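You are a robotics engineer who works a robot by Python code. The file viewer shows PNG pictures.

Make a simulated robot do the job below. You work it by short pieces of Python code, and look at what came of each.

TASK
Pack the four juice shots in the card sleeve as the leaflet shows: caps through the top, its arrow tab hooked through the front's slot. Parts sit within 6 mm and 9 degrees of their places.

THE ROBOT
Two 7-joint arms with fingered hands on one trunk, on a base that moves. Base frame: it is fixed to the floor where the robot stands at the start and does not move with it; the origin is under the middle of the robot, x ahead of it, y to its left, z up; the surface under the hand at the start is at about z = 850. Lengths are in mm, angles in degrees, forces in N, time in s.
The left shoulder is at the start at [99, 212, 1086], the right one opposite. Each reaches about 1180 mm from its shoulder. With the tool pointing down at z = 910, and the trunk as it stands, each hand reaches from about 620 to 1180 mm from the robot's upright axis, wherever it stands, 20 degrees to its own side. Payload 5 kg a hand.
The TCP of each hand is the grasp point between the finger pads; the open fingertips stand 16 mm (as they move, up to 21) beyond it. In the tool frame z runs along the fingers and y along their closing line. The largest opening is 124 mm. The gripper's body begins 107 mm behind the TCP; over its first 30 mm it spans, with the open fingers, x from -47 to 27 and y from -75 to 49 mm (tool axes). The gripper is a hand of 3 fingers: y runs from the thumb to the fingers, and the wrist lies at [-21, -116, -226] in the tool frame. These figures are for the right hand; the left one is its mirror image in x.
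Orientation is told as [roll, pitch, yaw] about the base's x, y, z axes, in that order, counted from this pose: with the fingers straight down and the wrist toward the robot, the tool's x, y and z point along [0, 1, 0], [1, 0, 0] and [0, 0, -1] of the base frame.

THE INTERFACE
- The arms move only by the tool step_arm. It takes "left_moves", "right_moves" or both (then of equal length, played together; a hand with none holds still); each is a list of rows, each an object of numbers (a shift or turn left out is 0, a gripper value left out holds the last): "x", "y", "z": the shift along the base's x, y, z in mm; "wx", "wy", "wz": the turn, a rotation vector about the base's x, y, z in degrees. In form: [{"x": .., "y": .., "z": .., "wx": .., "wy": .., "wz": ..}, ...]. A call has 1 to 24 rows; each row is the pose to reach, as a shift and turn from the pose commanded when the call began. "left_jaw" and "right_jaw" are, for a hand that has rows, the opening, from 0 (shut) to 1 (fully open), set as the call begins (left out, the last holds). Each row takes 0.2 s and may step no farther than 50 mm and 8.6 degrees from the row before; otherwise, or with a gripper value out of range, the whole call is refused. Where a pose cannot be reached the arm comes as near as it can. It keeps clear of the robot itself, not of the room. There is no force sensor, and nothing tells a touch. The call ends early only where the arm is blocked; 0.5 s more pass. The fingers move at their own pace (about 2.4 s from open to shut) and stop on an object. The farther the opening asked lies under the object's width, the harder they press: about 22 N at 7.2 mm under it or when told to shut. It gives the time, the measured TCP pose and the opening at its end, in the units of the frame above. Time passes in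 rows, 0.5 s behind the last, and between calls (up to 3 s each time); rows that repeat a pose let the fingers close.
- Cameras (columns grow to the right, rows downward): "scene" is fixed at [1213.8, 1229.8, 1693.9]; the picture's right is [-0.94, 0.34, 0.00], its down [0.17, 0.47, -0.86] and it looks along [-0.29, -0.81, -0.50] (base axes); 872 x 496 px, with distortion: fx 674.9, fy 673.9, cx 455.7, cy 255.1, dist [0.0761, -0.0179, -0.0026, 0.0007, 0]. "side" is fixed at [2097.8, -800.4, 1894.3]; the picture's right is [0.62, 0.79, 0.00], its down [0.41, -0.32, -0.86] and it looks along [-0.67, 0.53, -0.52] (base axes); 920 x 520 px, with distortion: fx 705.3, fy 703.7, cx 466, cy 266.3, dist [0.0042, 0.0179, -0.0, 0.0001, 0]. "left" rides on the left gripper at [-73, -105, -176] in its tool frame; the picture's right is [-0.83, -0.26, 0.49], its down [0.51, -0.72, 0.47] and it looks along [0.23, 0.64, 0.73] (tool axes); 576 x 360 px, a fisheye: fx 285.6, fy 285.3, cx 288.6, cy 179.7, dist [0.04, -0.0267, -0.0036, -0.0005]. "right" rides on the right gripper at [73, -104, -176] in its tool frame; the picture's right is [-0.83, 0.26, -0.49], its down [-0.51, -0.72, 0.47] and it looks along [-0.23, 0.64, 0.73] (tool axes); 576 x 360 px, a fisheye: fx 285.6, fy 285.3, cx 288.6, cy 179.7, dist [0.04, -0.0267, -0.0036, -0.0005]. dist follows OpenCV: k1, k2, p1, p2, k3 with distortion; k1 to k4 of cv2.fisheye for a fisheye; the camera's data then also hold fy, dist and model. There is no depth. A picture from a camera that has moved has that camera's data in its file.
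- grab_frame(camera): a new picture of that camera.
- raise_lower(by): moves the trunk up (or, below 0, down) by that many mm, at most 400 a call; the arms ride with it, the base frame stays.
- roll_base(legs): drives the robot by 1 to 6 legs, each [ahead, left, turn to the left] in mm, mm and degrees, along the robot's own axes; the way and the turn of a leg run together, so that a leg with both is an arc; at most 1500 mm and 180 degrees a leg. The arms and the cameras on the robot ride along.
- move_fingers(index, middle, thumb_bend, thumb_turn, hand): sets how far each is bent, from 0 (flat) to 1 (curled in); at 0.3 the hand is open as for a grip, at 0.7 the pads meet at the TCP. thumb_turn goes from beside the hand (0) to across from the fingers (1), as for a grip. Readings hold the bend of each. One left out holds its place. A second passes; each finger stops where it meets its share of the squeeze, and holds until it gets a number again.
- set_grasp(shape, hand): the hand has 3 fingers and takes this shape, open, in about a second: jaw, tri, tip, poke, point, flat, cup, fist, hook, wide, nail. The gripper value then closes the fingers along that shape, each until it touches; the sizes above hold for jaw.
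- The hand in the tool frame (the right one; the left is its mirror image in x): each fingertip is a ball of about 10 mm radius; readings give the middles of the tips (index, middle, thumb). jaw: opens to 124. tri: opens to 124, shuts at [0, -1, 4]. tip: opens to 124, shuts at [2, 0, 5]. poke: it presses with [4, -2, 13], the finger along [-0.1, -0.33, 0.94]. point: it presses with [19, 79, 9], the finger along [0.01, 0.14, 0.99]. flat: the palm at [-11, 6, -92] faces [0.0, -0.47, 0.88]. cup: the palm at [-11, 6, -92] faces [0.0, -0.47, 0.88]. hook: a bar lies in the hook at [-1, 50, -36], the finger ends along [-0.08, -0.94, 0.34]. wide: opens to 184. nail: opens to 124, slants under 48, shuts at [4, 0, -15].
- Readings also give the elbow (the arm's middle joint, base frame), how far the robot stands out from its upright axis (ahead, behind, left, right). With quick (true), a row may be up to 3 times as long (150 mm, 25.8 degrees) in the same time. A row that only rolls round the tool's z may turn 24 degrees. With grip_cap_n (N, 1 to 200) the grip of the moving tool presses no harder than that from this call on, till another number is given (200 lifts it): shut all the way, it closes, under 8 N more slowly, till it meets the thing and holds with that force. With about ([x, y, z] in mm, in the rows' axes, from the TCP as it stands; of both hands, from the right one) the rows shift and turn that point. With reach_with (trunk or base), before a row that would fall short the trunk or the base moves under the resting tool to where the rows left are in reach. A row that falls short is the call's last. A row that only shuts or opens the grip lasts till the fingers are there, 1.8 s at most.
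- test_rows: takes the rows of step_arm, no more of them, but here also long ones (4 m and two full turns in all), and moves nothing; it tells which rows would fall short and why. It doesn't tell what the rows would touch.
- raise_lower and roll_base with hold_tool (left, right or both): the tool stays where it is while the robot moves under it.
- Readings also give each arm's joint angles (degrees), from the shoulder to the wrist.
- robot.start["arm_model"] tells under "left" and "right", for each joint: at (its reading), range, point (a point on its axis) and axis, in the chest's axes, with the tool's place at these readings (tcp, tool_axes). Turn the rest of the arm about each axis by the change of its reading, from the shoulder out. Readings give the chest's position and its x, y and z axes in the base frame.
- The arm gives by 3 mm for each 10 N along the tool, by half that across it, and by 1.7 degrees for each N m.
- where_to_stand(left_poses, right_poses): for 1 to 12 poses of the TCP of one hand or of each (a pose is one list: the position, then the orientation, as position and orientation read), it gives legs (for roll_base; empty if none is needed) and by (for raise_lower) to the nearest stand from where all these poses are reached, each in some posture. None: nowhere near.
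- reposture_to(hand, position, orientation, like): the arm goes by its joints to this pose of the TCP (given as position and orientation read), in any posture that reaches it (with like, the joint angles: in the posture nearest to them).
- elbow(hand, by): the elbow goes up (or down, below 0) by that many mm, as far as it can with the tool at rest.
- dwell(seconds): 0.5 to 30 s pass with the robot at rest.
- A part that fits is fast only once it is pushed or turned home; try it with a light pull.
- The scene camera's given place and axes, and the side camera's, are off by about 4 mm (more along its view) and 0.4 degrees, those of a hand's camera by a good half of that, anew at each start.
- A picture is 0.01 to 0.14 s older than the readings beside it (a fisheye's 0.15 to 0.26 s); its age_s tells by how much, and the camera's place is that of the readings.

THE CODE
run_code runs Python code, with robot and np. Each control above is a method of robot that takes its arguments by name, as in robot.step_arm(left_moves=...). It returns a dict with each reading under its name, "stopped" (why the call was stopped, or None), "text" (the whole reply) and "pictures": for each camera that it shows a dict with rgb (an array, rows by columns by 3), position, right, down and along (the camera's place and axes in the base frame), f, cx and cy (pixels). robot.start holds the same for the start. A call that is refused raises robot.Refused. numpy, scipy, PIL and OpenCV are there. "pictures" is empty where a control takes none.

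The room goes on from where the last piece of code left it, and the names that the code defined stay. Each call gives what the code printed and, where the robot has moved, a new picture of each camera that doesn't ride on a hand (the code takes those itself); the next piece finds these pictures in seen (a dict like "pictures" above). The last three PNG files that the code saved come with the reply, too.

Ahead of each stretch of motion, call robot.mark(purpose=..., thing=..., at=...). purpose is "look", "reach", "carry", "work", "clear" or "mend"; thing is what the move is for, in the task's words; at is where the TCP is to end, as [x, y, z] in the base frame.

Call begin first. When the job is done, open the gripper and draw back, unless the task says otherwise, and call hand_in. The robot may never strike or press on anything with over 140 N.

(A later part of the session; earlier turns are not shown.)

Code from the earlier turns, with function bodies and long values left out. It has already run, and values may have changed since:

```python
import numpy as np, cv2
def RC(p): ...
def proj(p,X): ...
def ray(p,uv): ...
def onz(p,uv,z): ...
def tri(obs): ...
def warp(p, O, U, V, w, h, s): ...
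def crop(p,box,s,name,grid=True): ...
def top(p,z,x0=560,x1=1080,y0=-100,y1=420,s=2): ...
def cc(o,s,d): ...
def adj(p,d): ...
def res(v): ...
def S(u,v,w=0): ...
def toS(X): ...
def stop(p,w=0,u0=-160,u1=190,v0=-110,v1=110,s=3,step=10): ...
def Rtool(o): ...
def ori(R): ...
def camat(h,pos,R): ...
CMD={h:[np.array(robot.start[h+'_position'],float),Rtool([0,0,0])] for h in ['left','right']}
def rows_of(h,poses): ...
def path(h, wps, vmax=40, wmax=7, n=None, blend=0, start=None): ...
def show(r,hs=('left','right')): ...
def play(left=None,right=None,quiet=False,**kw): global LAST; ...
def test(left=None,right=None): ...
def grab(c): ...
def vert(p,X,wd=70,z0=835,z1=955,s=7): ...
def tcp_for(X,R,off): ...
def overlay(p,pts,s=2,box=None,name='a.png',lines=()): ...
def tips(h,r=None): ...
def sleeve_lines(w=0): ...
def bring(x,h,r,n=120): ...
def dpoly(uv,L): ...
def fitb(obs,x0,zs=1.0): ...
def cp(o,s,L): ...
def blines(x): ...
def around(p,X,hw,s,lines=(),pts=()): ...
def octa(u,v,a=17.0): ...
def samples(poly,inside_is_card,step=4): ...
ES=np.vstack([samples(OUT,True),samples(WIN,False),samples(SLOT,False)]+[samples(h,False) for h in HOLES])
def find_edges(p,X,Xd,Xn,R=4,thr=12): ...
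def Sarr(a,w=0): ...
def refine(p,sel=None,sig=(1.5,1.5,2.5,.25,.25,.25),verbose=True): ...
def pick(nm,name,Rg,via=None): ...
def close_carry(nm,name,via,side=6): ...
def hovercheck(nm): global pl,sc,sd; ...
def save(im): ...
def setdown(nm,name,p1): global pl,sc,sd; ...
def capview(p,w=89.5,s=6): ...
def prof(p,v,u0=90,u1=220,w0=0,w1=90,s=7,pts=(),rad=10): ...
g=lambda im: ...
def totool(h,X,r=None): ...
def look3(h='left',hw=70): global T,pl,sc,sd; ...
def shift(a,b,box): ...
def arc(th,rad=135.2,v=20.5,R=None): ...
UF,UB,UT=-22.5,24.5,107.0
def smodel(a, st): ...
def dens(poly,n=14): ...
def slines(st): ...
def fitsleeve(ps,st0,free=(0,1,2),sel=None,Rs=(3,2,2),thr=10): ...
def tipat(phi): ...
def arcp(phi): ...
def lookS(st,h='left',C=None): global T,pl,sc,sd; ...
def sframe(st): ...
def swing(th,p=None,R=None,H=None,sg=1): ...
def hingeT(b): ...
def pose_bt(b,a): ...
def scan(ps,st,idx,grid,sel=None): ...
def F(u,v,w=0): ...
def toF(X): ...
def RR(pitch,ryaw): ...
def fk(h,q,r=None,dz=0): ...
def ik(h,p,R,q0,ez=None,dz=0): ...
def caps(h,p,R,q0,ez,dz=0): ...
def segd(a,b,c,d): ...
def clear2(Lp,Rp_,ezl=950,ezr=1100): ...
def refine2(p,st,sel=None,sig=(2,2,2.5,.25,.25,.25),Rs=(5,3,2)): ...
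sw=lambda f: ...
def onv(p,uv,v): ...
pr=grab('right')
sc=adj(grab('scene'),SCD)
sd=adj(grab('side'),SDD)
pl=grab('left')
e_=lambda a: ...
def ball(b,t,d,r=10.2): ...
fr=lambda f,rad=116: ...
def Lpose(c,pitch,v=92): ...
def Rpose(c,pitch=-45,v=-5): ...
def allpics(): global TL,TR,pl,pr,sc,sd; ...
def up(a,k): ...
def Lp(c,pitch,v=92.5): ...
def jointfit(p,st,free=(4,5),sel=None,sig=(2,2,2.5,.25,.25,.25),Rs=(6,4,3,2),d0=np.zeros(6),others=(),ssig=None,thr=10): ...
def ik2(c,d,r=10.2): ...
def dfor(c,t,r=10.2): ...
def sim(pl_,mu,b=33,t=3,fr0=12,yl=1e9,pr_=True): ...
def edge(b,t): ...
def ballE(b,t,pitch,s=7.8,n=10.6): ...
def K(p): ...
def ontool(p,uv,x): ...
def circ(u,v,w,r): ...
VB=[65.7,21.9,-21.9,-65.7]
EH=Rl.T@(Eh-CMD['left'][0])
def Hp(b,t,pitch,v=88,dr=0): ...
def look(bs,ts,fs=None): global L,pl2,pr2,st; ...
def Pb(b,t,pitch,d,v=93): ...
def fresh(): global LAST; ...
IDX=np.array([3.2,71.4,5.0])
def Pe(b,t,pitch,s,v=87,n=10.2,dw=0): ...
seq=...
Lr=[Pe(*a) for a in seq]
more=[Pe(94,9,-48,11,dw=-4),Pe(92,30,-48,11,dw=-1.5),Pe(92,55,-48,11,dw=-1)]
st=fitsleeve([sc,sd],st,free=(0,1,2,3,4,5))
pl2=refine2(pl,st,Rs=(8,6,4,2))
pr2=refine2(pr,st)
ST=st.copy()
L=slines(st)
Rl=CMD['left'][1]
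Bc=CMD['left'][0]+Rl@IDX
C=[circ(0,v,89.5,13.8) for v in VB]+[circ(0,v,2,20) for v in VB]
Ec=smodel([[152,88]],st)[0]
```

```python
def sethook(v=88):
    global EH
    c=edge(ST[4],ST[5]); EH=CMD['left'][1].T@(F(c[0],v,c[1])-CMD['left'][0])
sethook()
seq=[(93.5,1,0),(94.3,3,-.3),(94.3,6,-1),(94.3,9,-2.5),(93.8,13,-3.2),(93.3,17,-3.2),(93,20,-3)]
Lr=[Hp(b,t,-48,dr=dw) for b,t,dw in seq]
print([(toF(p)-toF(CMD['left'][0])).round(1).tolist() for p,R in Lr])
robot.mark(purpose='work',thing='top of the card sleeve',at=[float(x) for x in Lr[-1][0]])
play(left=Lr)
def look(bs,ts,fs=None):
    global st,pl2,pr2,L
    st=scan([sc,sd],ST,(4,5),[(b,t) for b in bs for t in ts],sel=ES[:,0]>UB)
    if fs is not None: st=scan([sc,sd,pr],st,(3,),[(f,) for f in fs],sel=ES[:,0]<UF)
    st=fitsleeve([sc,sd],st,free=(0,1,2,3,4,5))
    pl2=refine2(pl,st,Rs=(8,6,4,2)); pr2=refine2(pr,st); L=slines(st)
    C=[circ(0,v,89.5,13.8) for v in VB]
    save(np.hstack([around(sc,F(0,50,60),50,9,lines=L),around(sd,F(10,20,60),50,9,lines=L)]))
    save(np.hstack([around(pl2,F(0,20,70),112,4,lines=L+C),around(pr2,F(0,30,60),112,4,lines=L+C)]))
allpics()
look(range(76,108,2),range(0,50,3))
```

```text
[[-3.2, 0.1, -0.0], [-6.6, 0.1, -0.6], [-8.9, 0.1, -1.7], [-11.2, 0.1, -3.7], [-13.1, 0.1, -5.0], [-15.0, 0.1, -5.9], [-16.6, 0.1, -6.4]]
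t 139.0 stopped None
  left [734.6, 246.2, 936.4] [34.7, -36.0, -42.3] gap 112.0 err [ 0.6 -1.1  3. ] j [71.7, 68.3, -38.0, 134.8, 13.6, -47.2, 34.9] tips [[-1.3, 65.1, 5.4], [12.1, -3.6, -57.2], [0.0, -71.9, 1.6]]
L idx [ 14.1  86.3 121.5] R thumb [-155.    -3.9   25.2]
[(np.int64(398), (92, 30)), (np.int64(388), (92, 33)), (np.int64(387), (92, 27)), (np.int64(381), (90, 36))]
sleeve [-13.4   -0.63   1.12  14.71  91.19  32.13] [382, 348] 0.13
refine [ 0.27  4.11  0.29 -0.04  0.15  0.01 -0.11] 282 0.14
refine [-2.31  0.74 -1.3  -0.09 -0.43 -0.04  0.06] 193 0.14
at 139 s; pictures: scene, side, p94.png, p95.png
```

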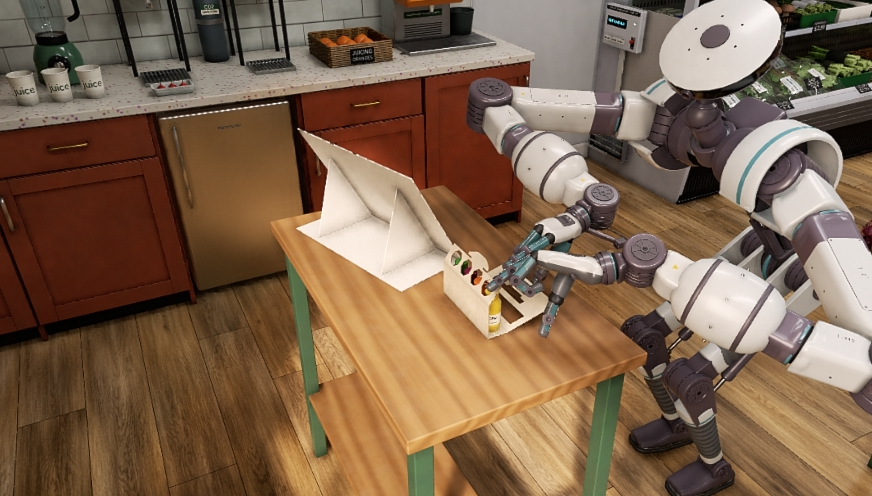

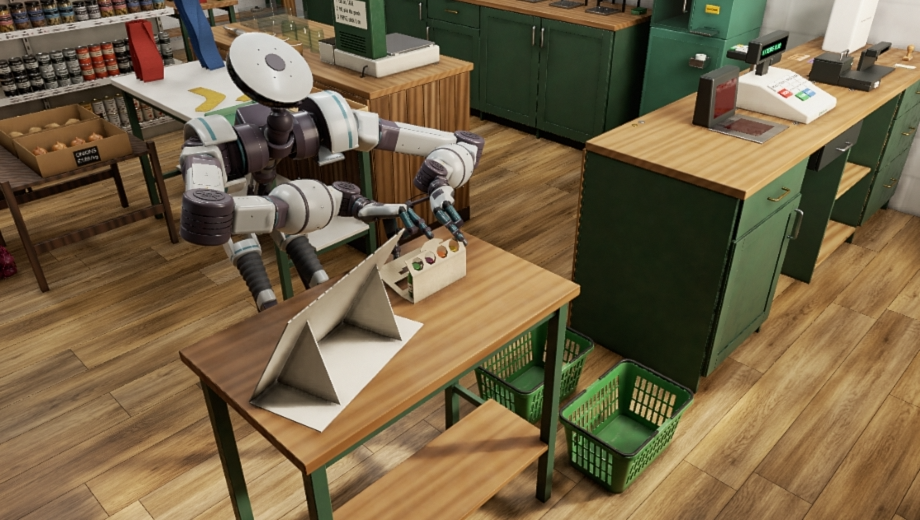

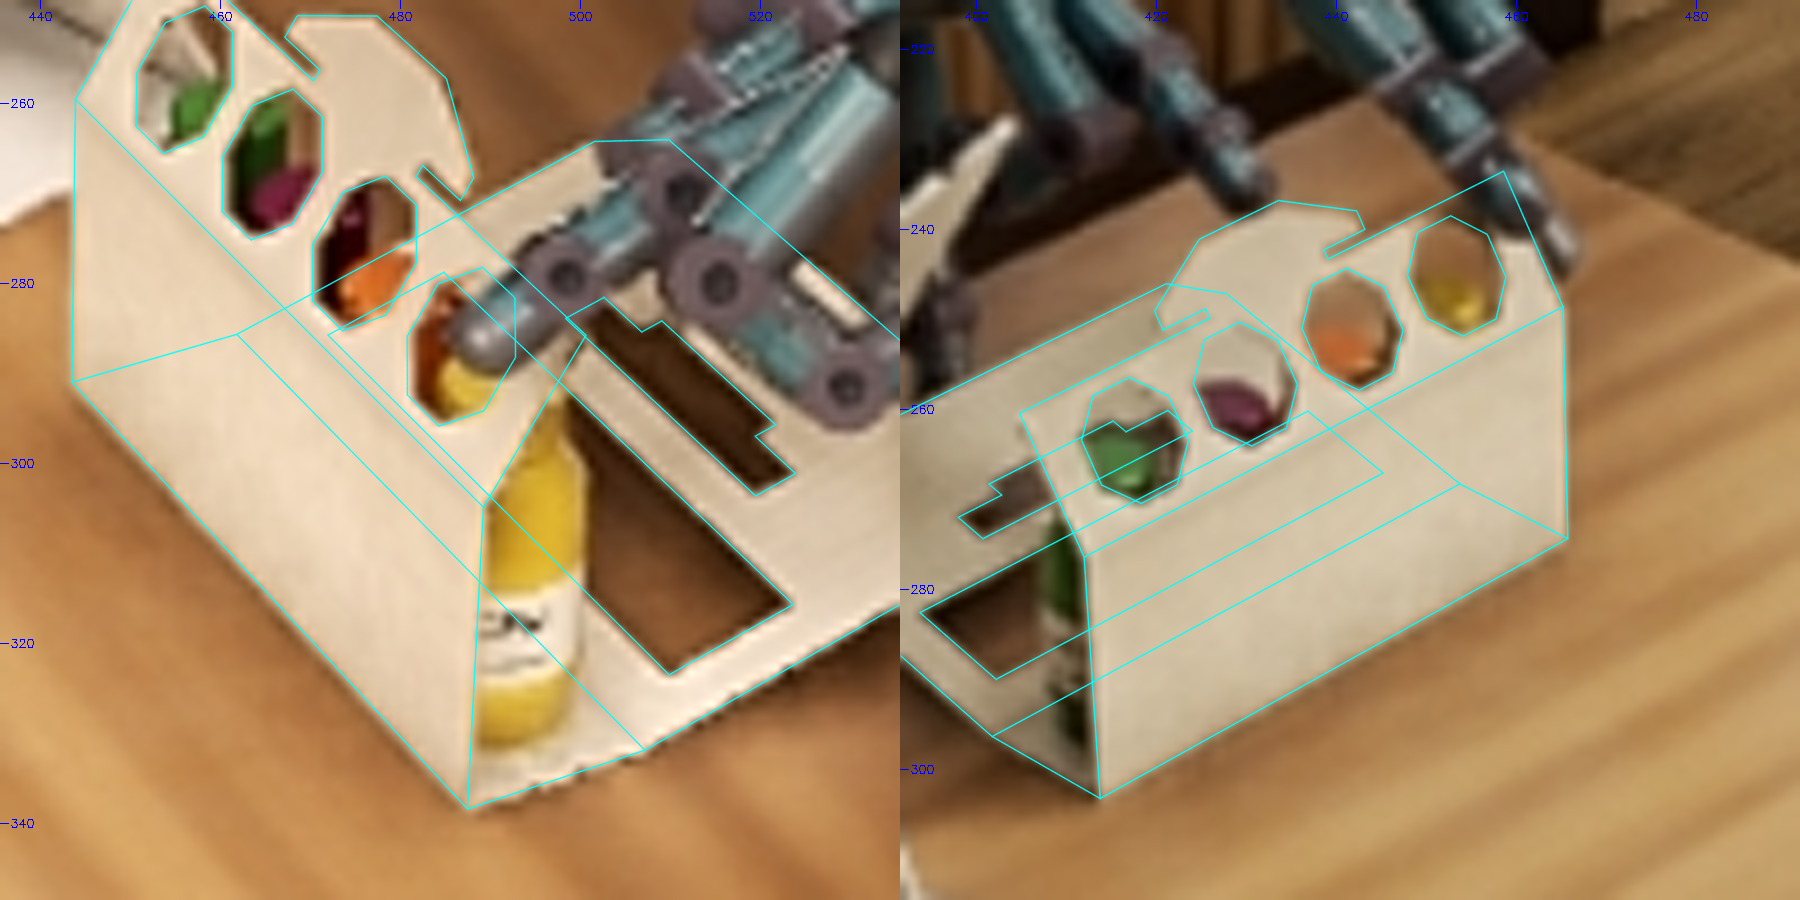

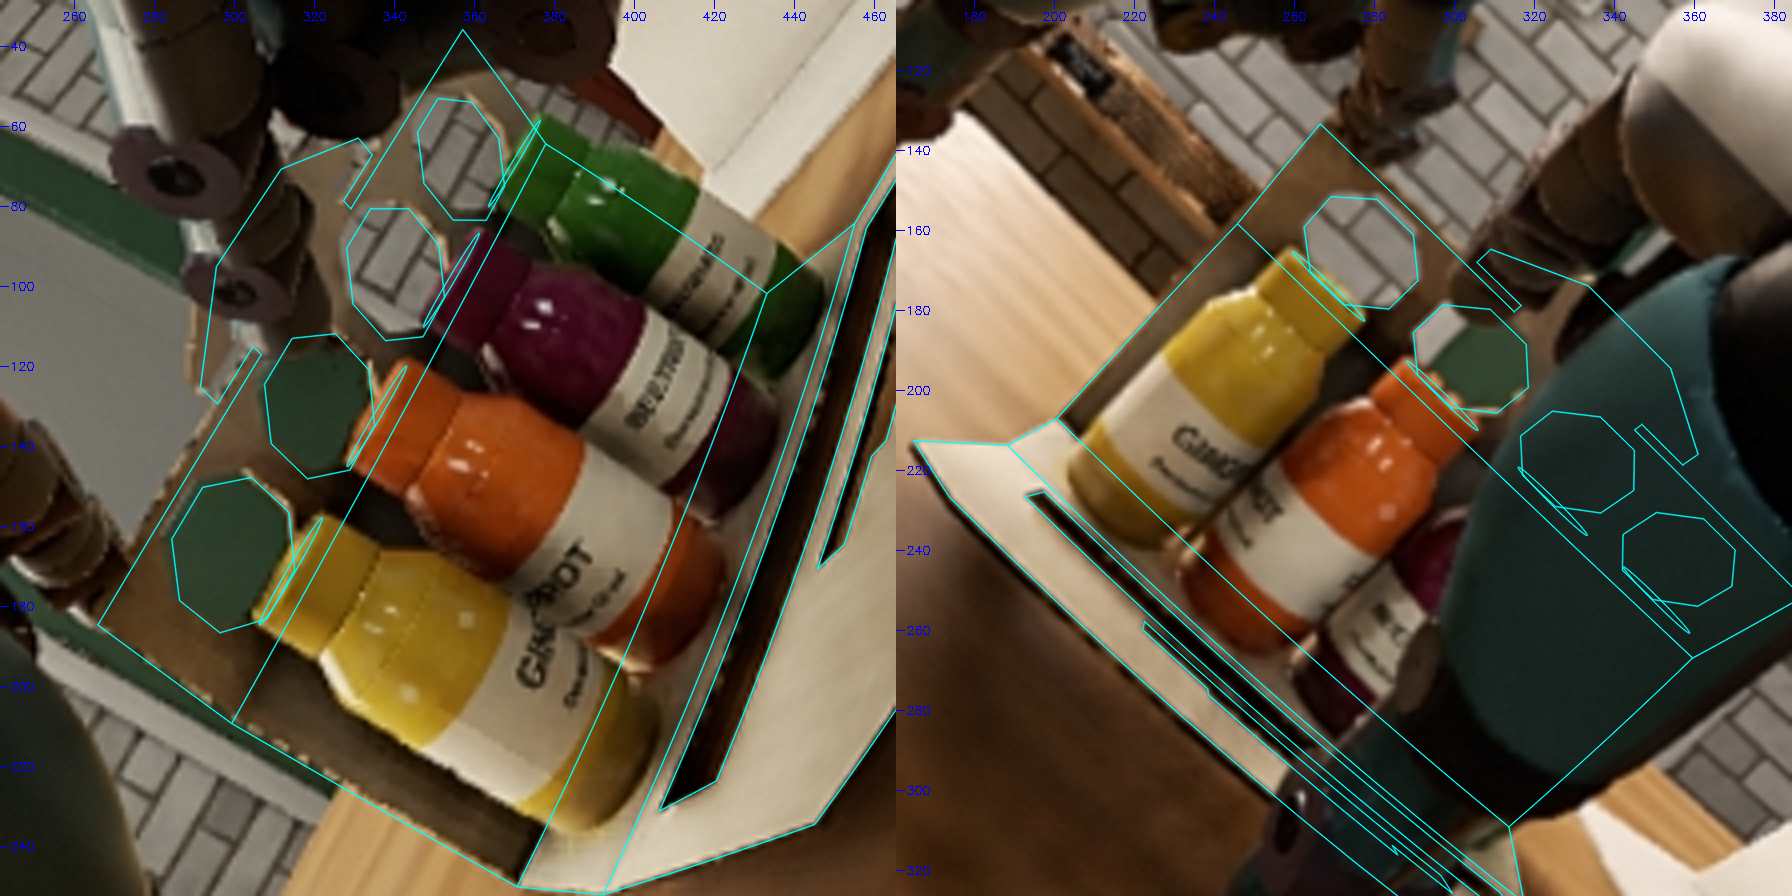

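```python
allpics()
look(range(86,98,2),range(15,45,3))
ST=st.copy(); O_,U_,V_=sframe(ST)
Rl=CMD['left'][1]; Bc=CMD['left'][0]+Rl@IDX
print('cmd ball',toF(Bc).round(1),'edge',edge(st[4],st[5]).round(1),'cmd hook',toF(CMD['left'][0]+Rl@EH).round(1))
Ec=smodel([[152,88]],st)[0]
save(np.hstack([around(sc,Ec,25,12,pts=[Bc]),around(sd,Ec,25,12,pts=[Bc]),g(around(pl2,Ec,30,10,pts=[Bc]))]))
```

```text
L idx [ 14.1  86.3 121.5] R thumb [-155.    -3.9   25.2]
[(np.int64(399), (94, 33)), (np.int64(391), (94, 36)), (np.int64(391), (94, 30)), (np.int64(382), (96, 27))]
sleeve [-13.4   -0.54   1.19  14.62  93.61  34.1 ] [370, 349] 0.13
refine [ 2.59  3.95  0.04 -0.09  0.25  0.09 -0.11] 287 0.13
refine [-2.03  0.71 -1.7  -0.06 -0.41 -0.04  0.07] 201 0.15
cmd ball [ 19.2  86.5 123.9] edge [ -8.2 117.9] cmd hook [  2.8  87.8 120.8]
at 141 s; pictures: p96.png, p97.png, p98.png
```

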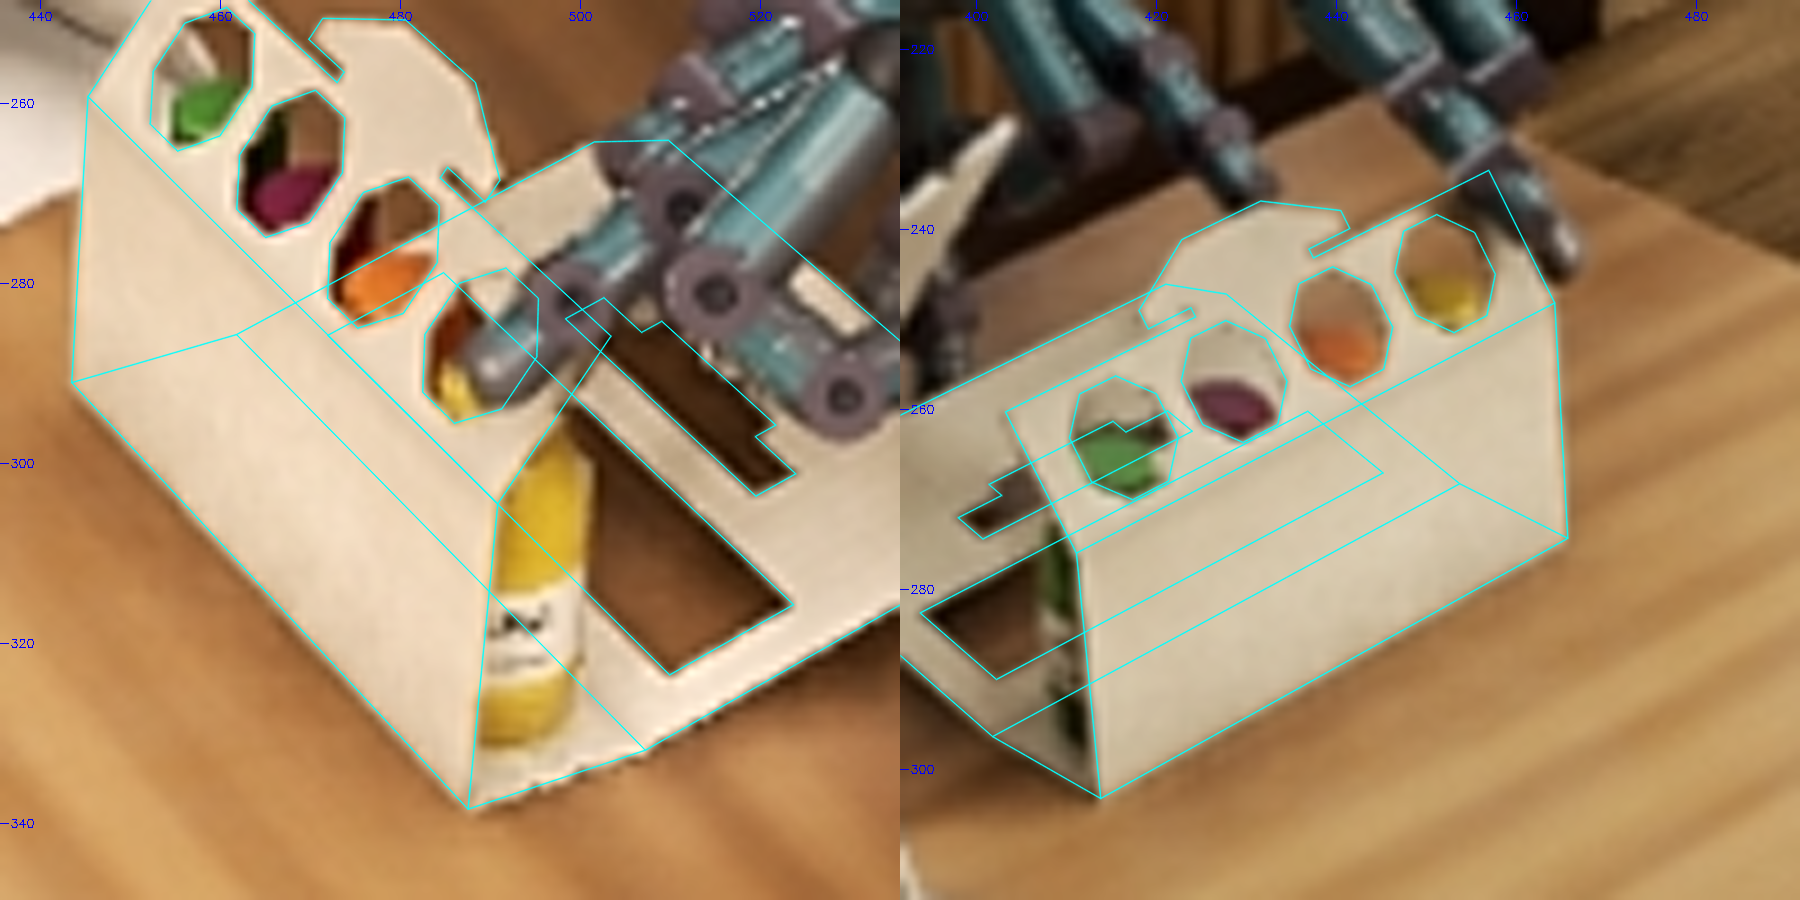

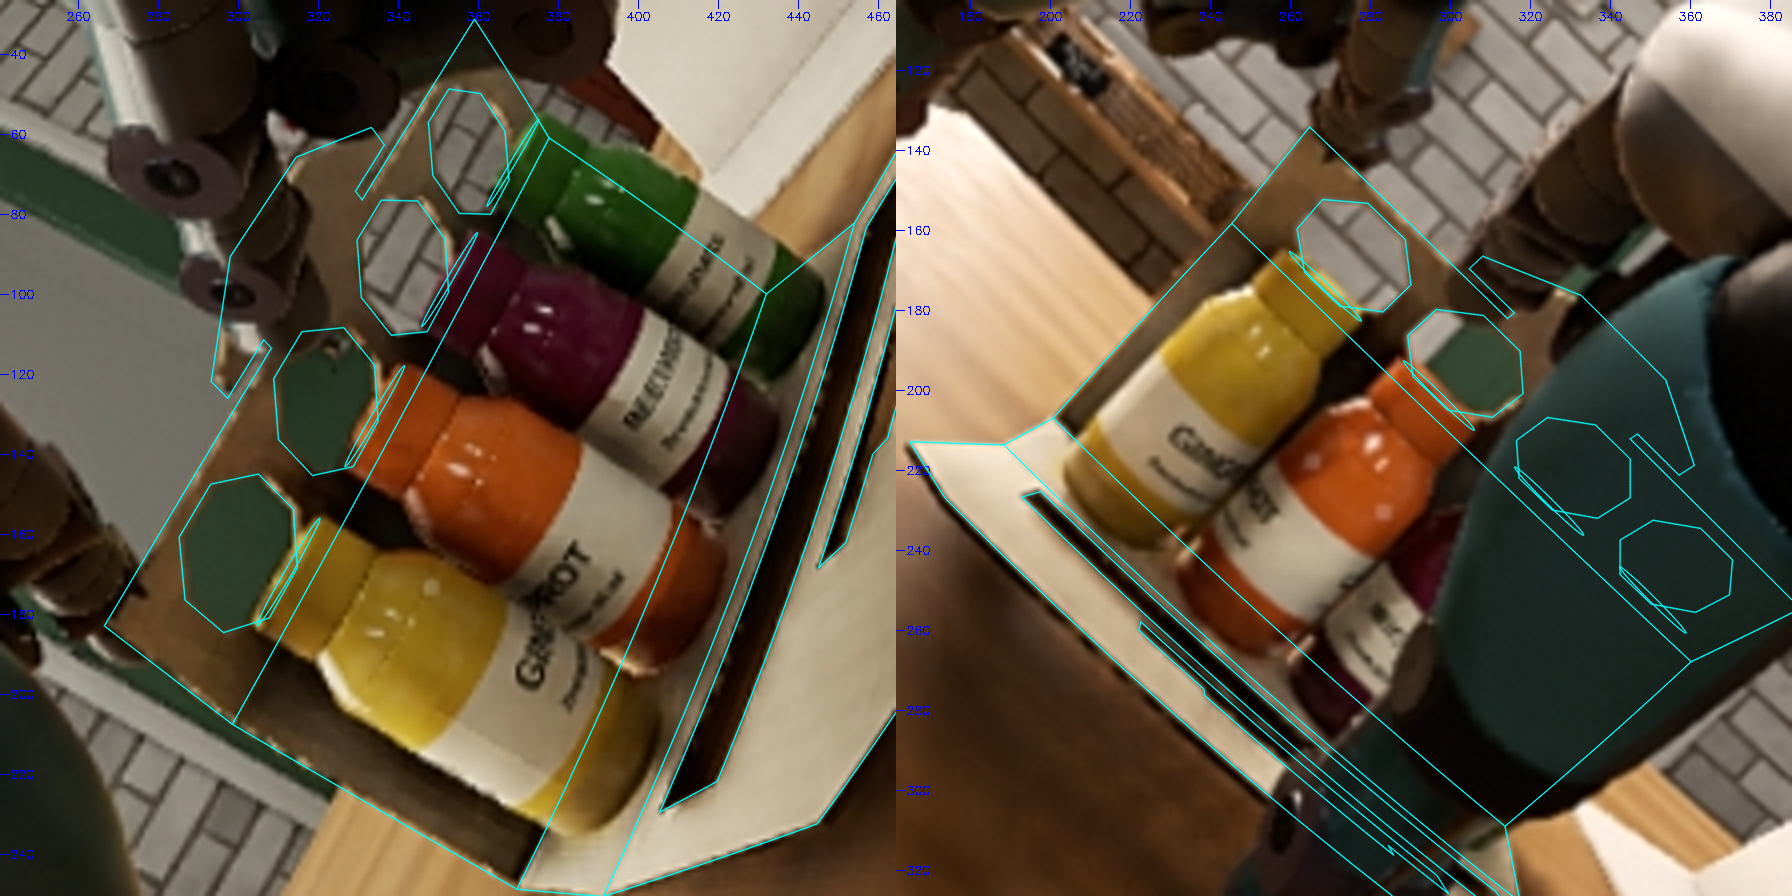

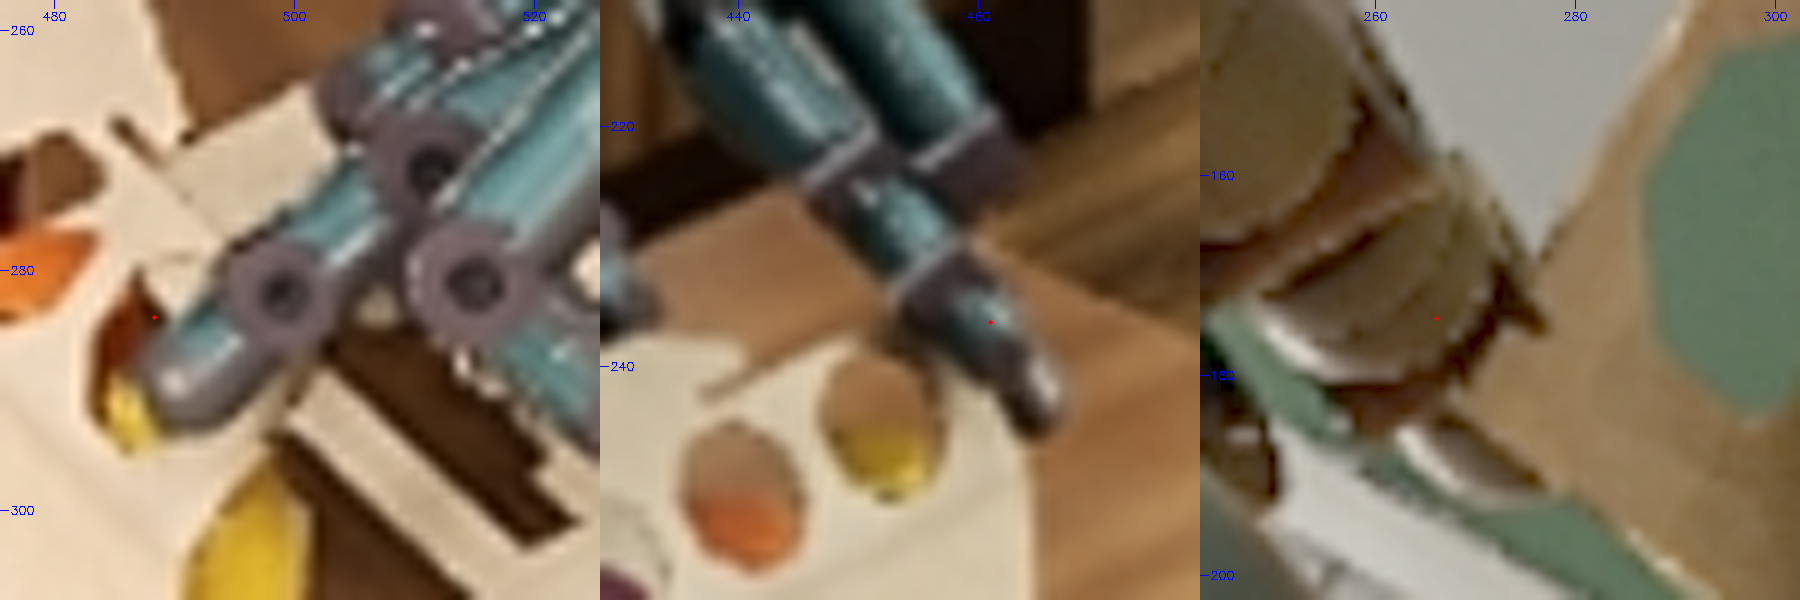

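```python
for i in range(5):
    r=robot.dwell(seconds=0.5); LAST=r
    print(r['time_s'],r['left_position'],r['left_finger_gap'],r['left_bend'],r['left_fingertips'][0],r['left_fingertips'][2])
allpics()
look(range(86,102,2),range(15,55,3))
```

```text
144.0 [735.9, 247.5, 934.8] 109.5 [0.36, 0.93, 0.34, 0.98] [-1.4, 59.6, 5.9] [0.0, -71.9, 1.6]
144.5 [736.0, 247.8, 934.5] 109.1 [0.36, 0.93, 0.34, 0.98] [-1.4, 59.6, 5.9] [0.0, -71.9, 1.6]
145.1 [734.4, 248.1, 934.3] 109.5 [0.35, 0.93, 0.34, 0.98] [-0.5, 62.5, 5.2] [0.0, -71.9, 1.6]
145.6 [734.3, 247.9, 934.6] 109.7 [0.35, 0.93, 0.34, 0.98] [-1.2, 61.1, 4.9] [0.0, -71.9, 1.6]
146.2 [734.2, 247.7, 934.7] 110.5 [0.35, 0.93, 0.34, 0.98] [-1.4, 61.3, 6.2] [0.0, -71.9, 1.6]
L idx [ 12.9  89.7 116.6] R thumb [-154.3   -3.6   24.8]
[(np.int64(399), (94, 33)), (np.int64(392), (94, 30)), (np.int64(391), (94, 36)), (np.int64(390), (96, 27))]
sleeve [-13.57  -0.5    1.31  14.6   93.9   32.9 ] [370, 348] 0.13
refine [ 2.49  4.21  0.3  -0.09  0.18  0.11 -0.11] 281 0.15
refine [-1.69  1.24 -1.03 -0.14 -0.31 -0.04  0.08] 193 0.17
at 146 s; pictures: scene, side, p99.png, p100.png
```

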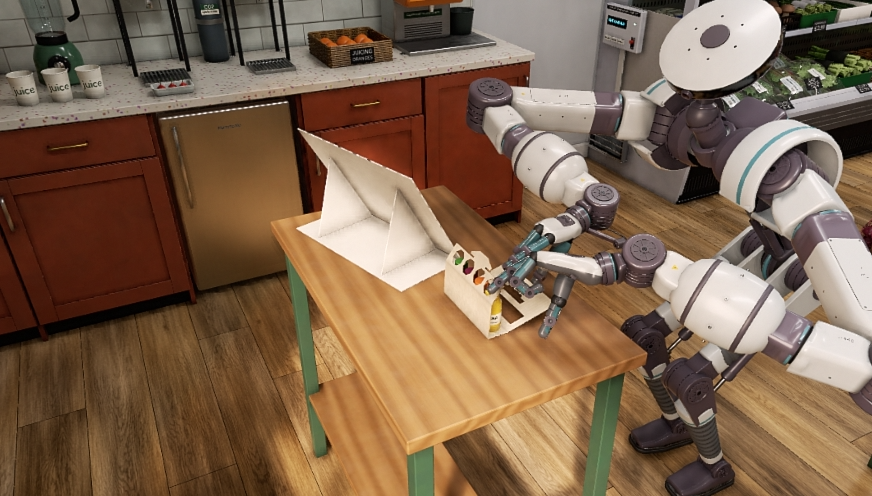

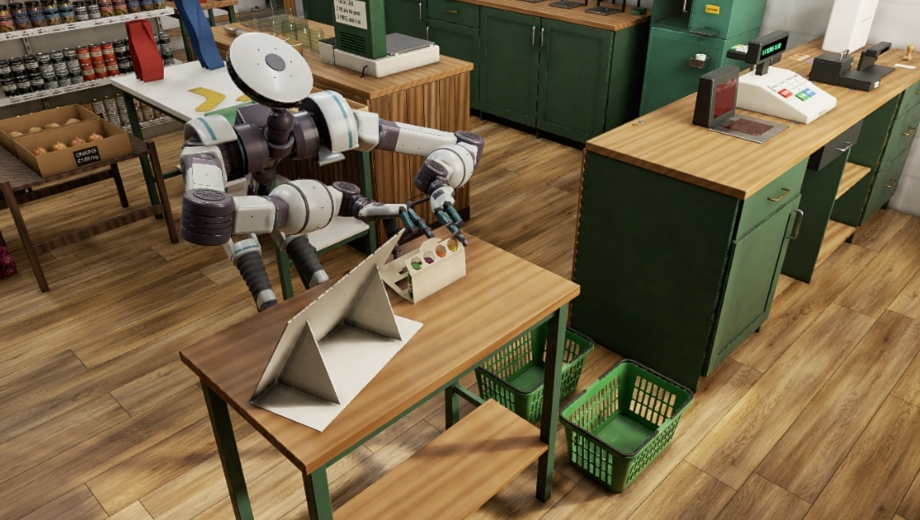

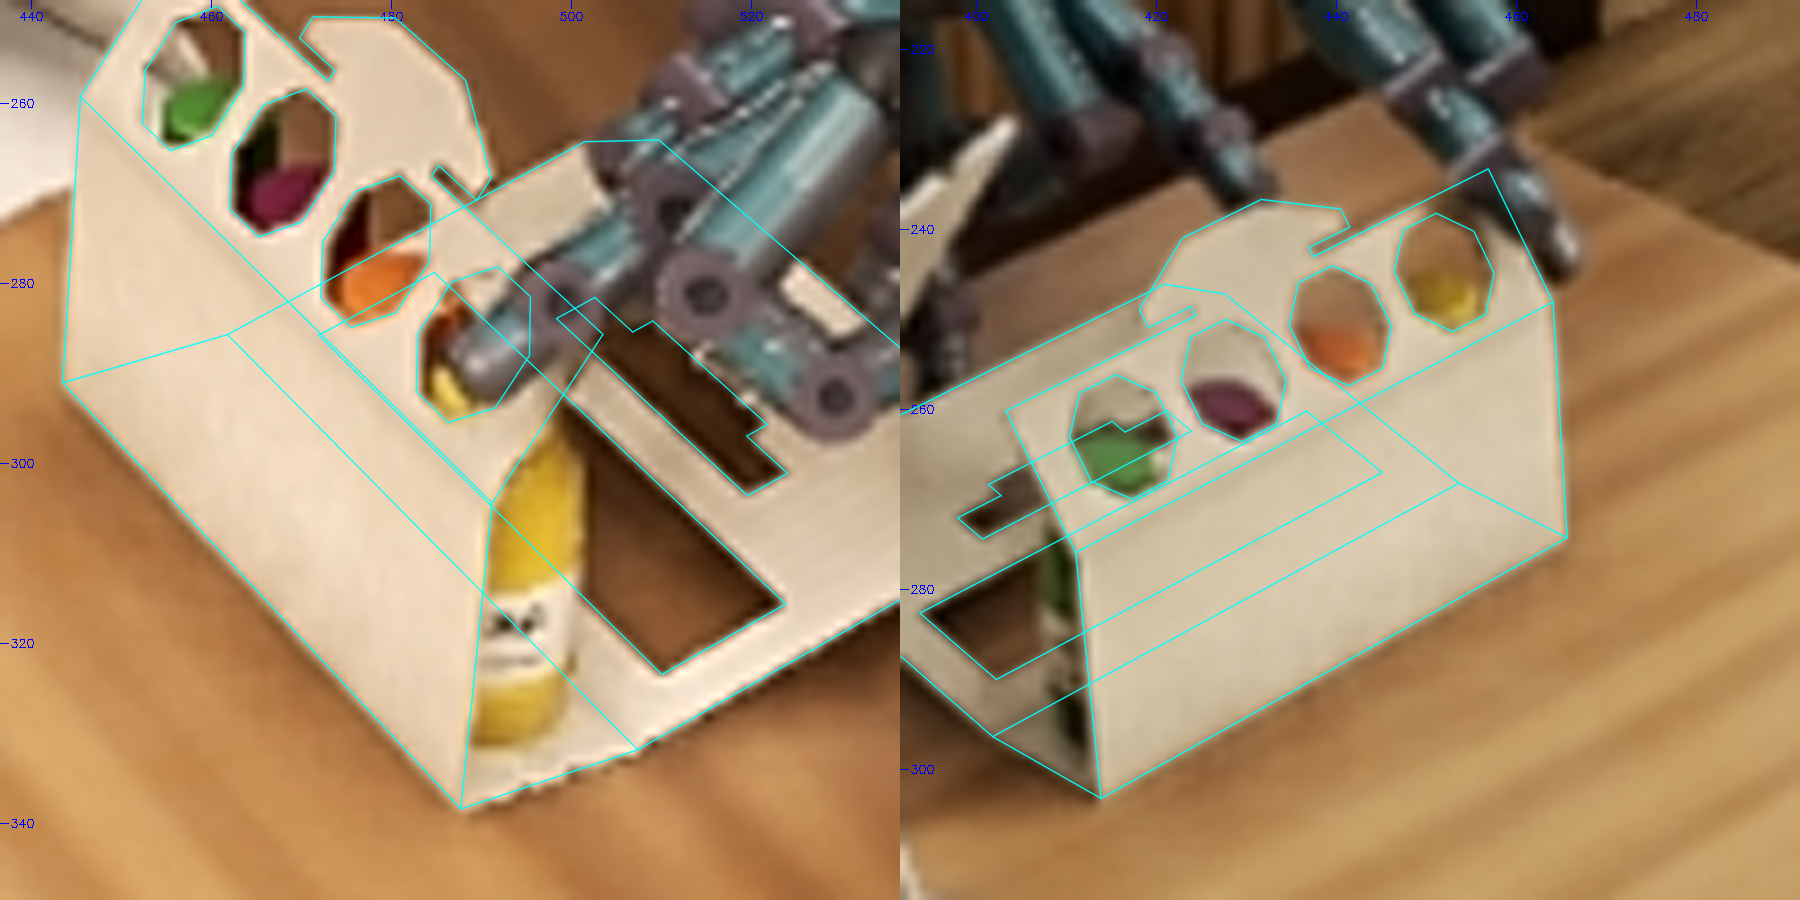

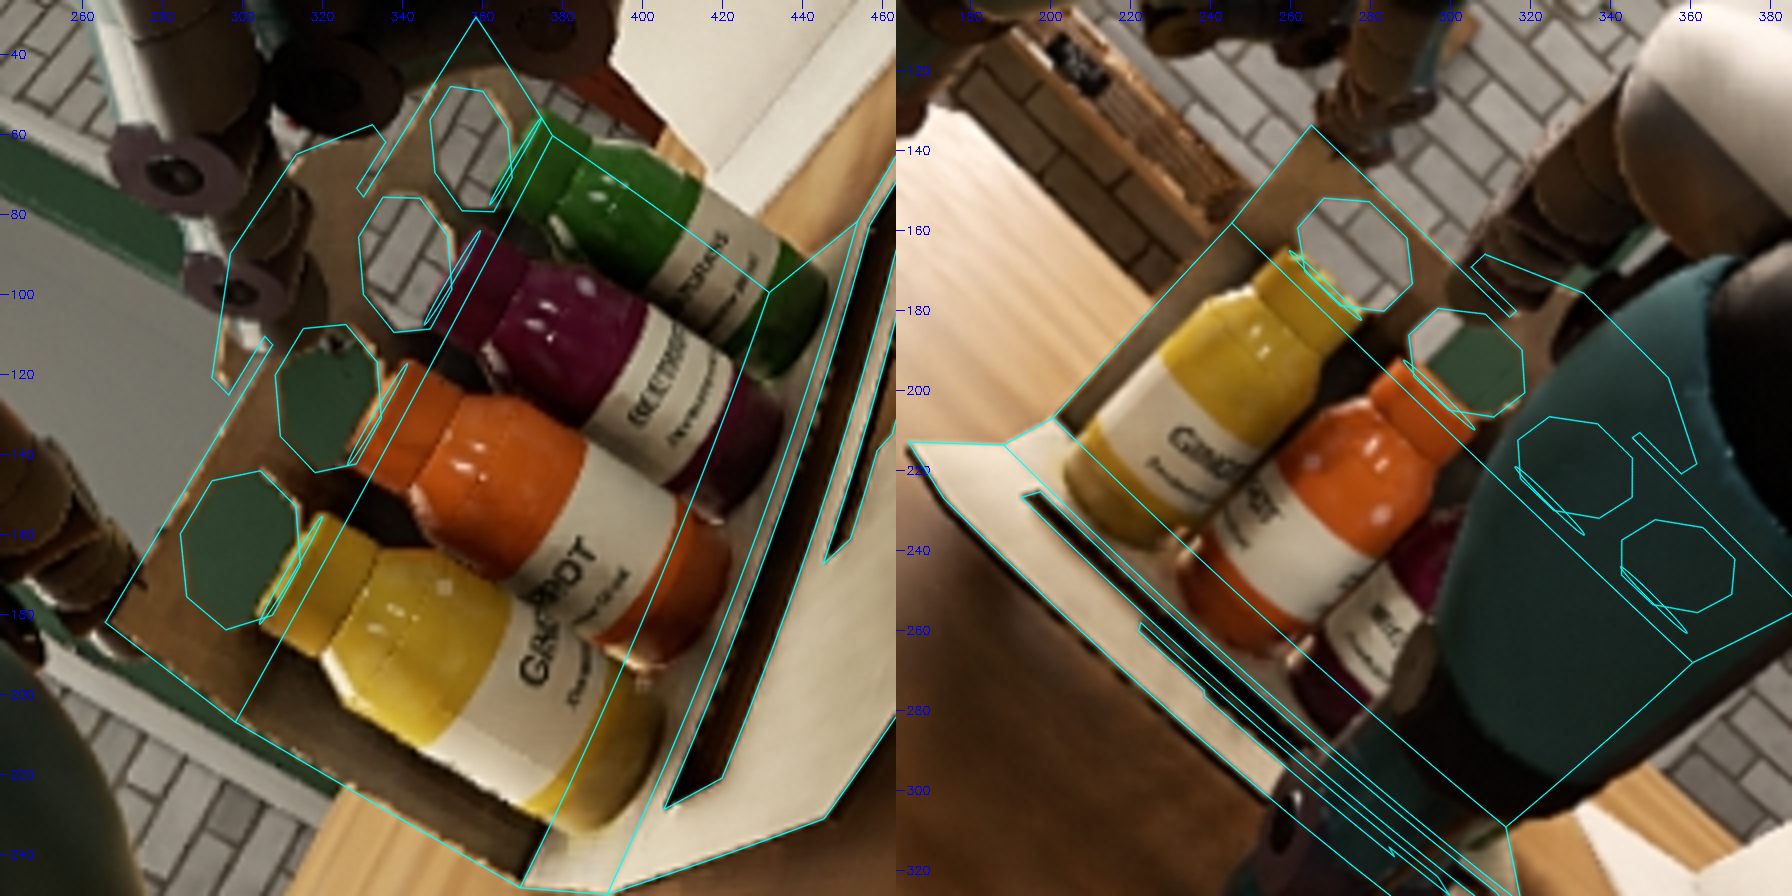

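```python
r=robot.move_fingers(index=0.35,hand='left'); LAST=r
print(r['time_s'],r['left_position'],r['left_finger_gap'],r['left_bend'],r['left_fingertips'],r.get('left_shape'))
print(r['text'][:300])
allpics()
look(range(80,102,2),range(0,60,3))
```

```text
149.9 [734.2, 247.7, 934.7] 120.1 [0.36, 0.93, 0.34, 0.98] [[-9.2, 63.6, 5.3], [12.1, -3.6, -57.2], [0.0, -71.9, 1.6]] fingers
time_s: 149.9
left_position: [734.2, 247.7, 934.7]
left_orientation: [34.8, -35.6, -42.3]
left_finger_gap: 120.1
left_shape: fingers
left_bend: [0.36, 0.93, 0.34, 0.98]
left_fingertips: [[-9.2, 63.6, 5.3], [12.1, -3.6, -57.2], [0.0, -71.9, 1.6]]
left_joint angles: [71.8, 68.2, -38.2, 134.7, 13.8, -4
L idx [ 10.1  82.2 114.9] R thumb [-154.3   -3.6   24.7]
[(np.int64(400), (94, 36)), (np.int64(396), (94, 33)), (np.int64(388), (96, 30)), (np.int64(387), (94, 39))]
sleeve [-13.76  -0.41   1.38  14.62  93.97  34.07] [368, 347] 0.13
refine [ 2.25  3.49 -0.48 -0.12  0.26  0.08 -0.15] 286 0.15
refine [-2.26  1.03 -0.41 -0.09 -0.39  0.01  0.04] 202 0.16
at 150 s; pictures: scene, side, p101.png, p102.png
```

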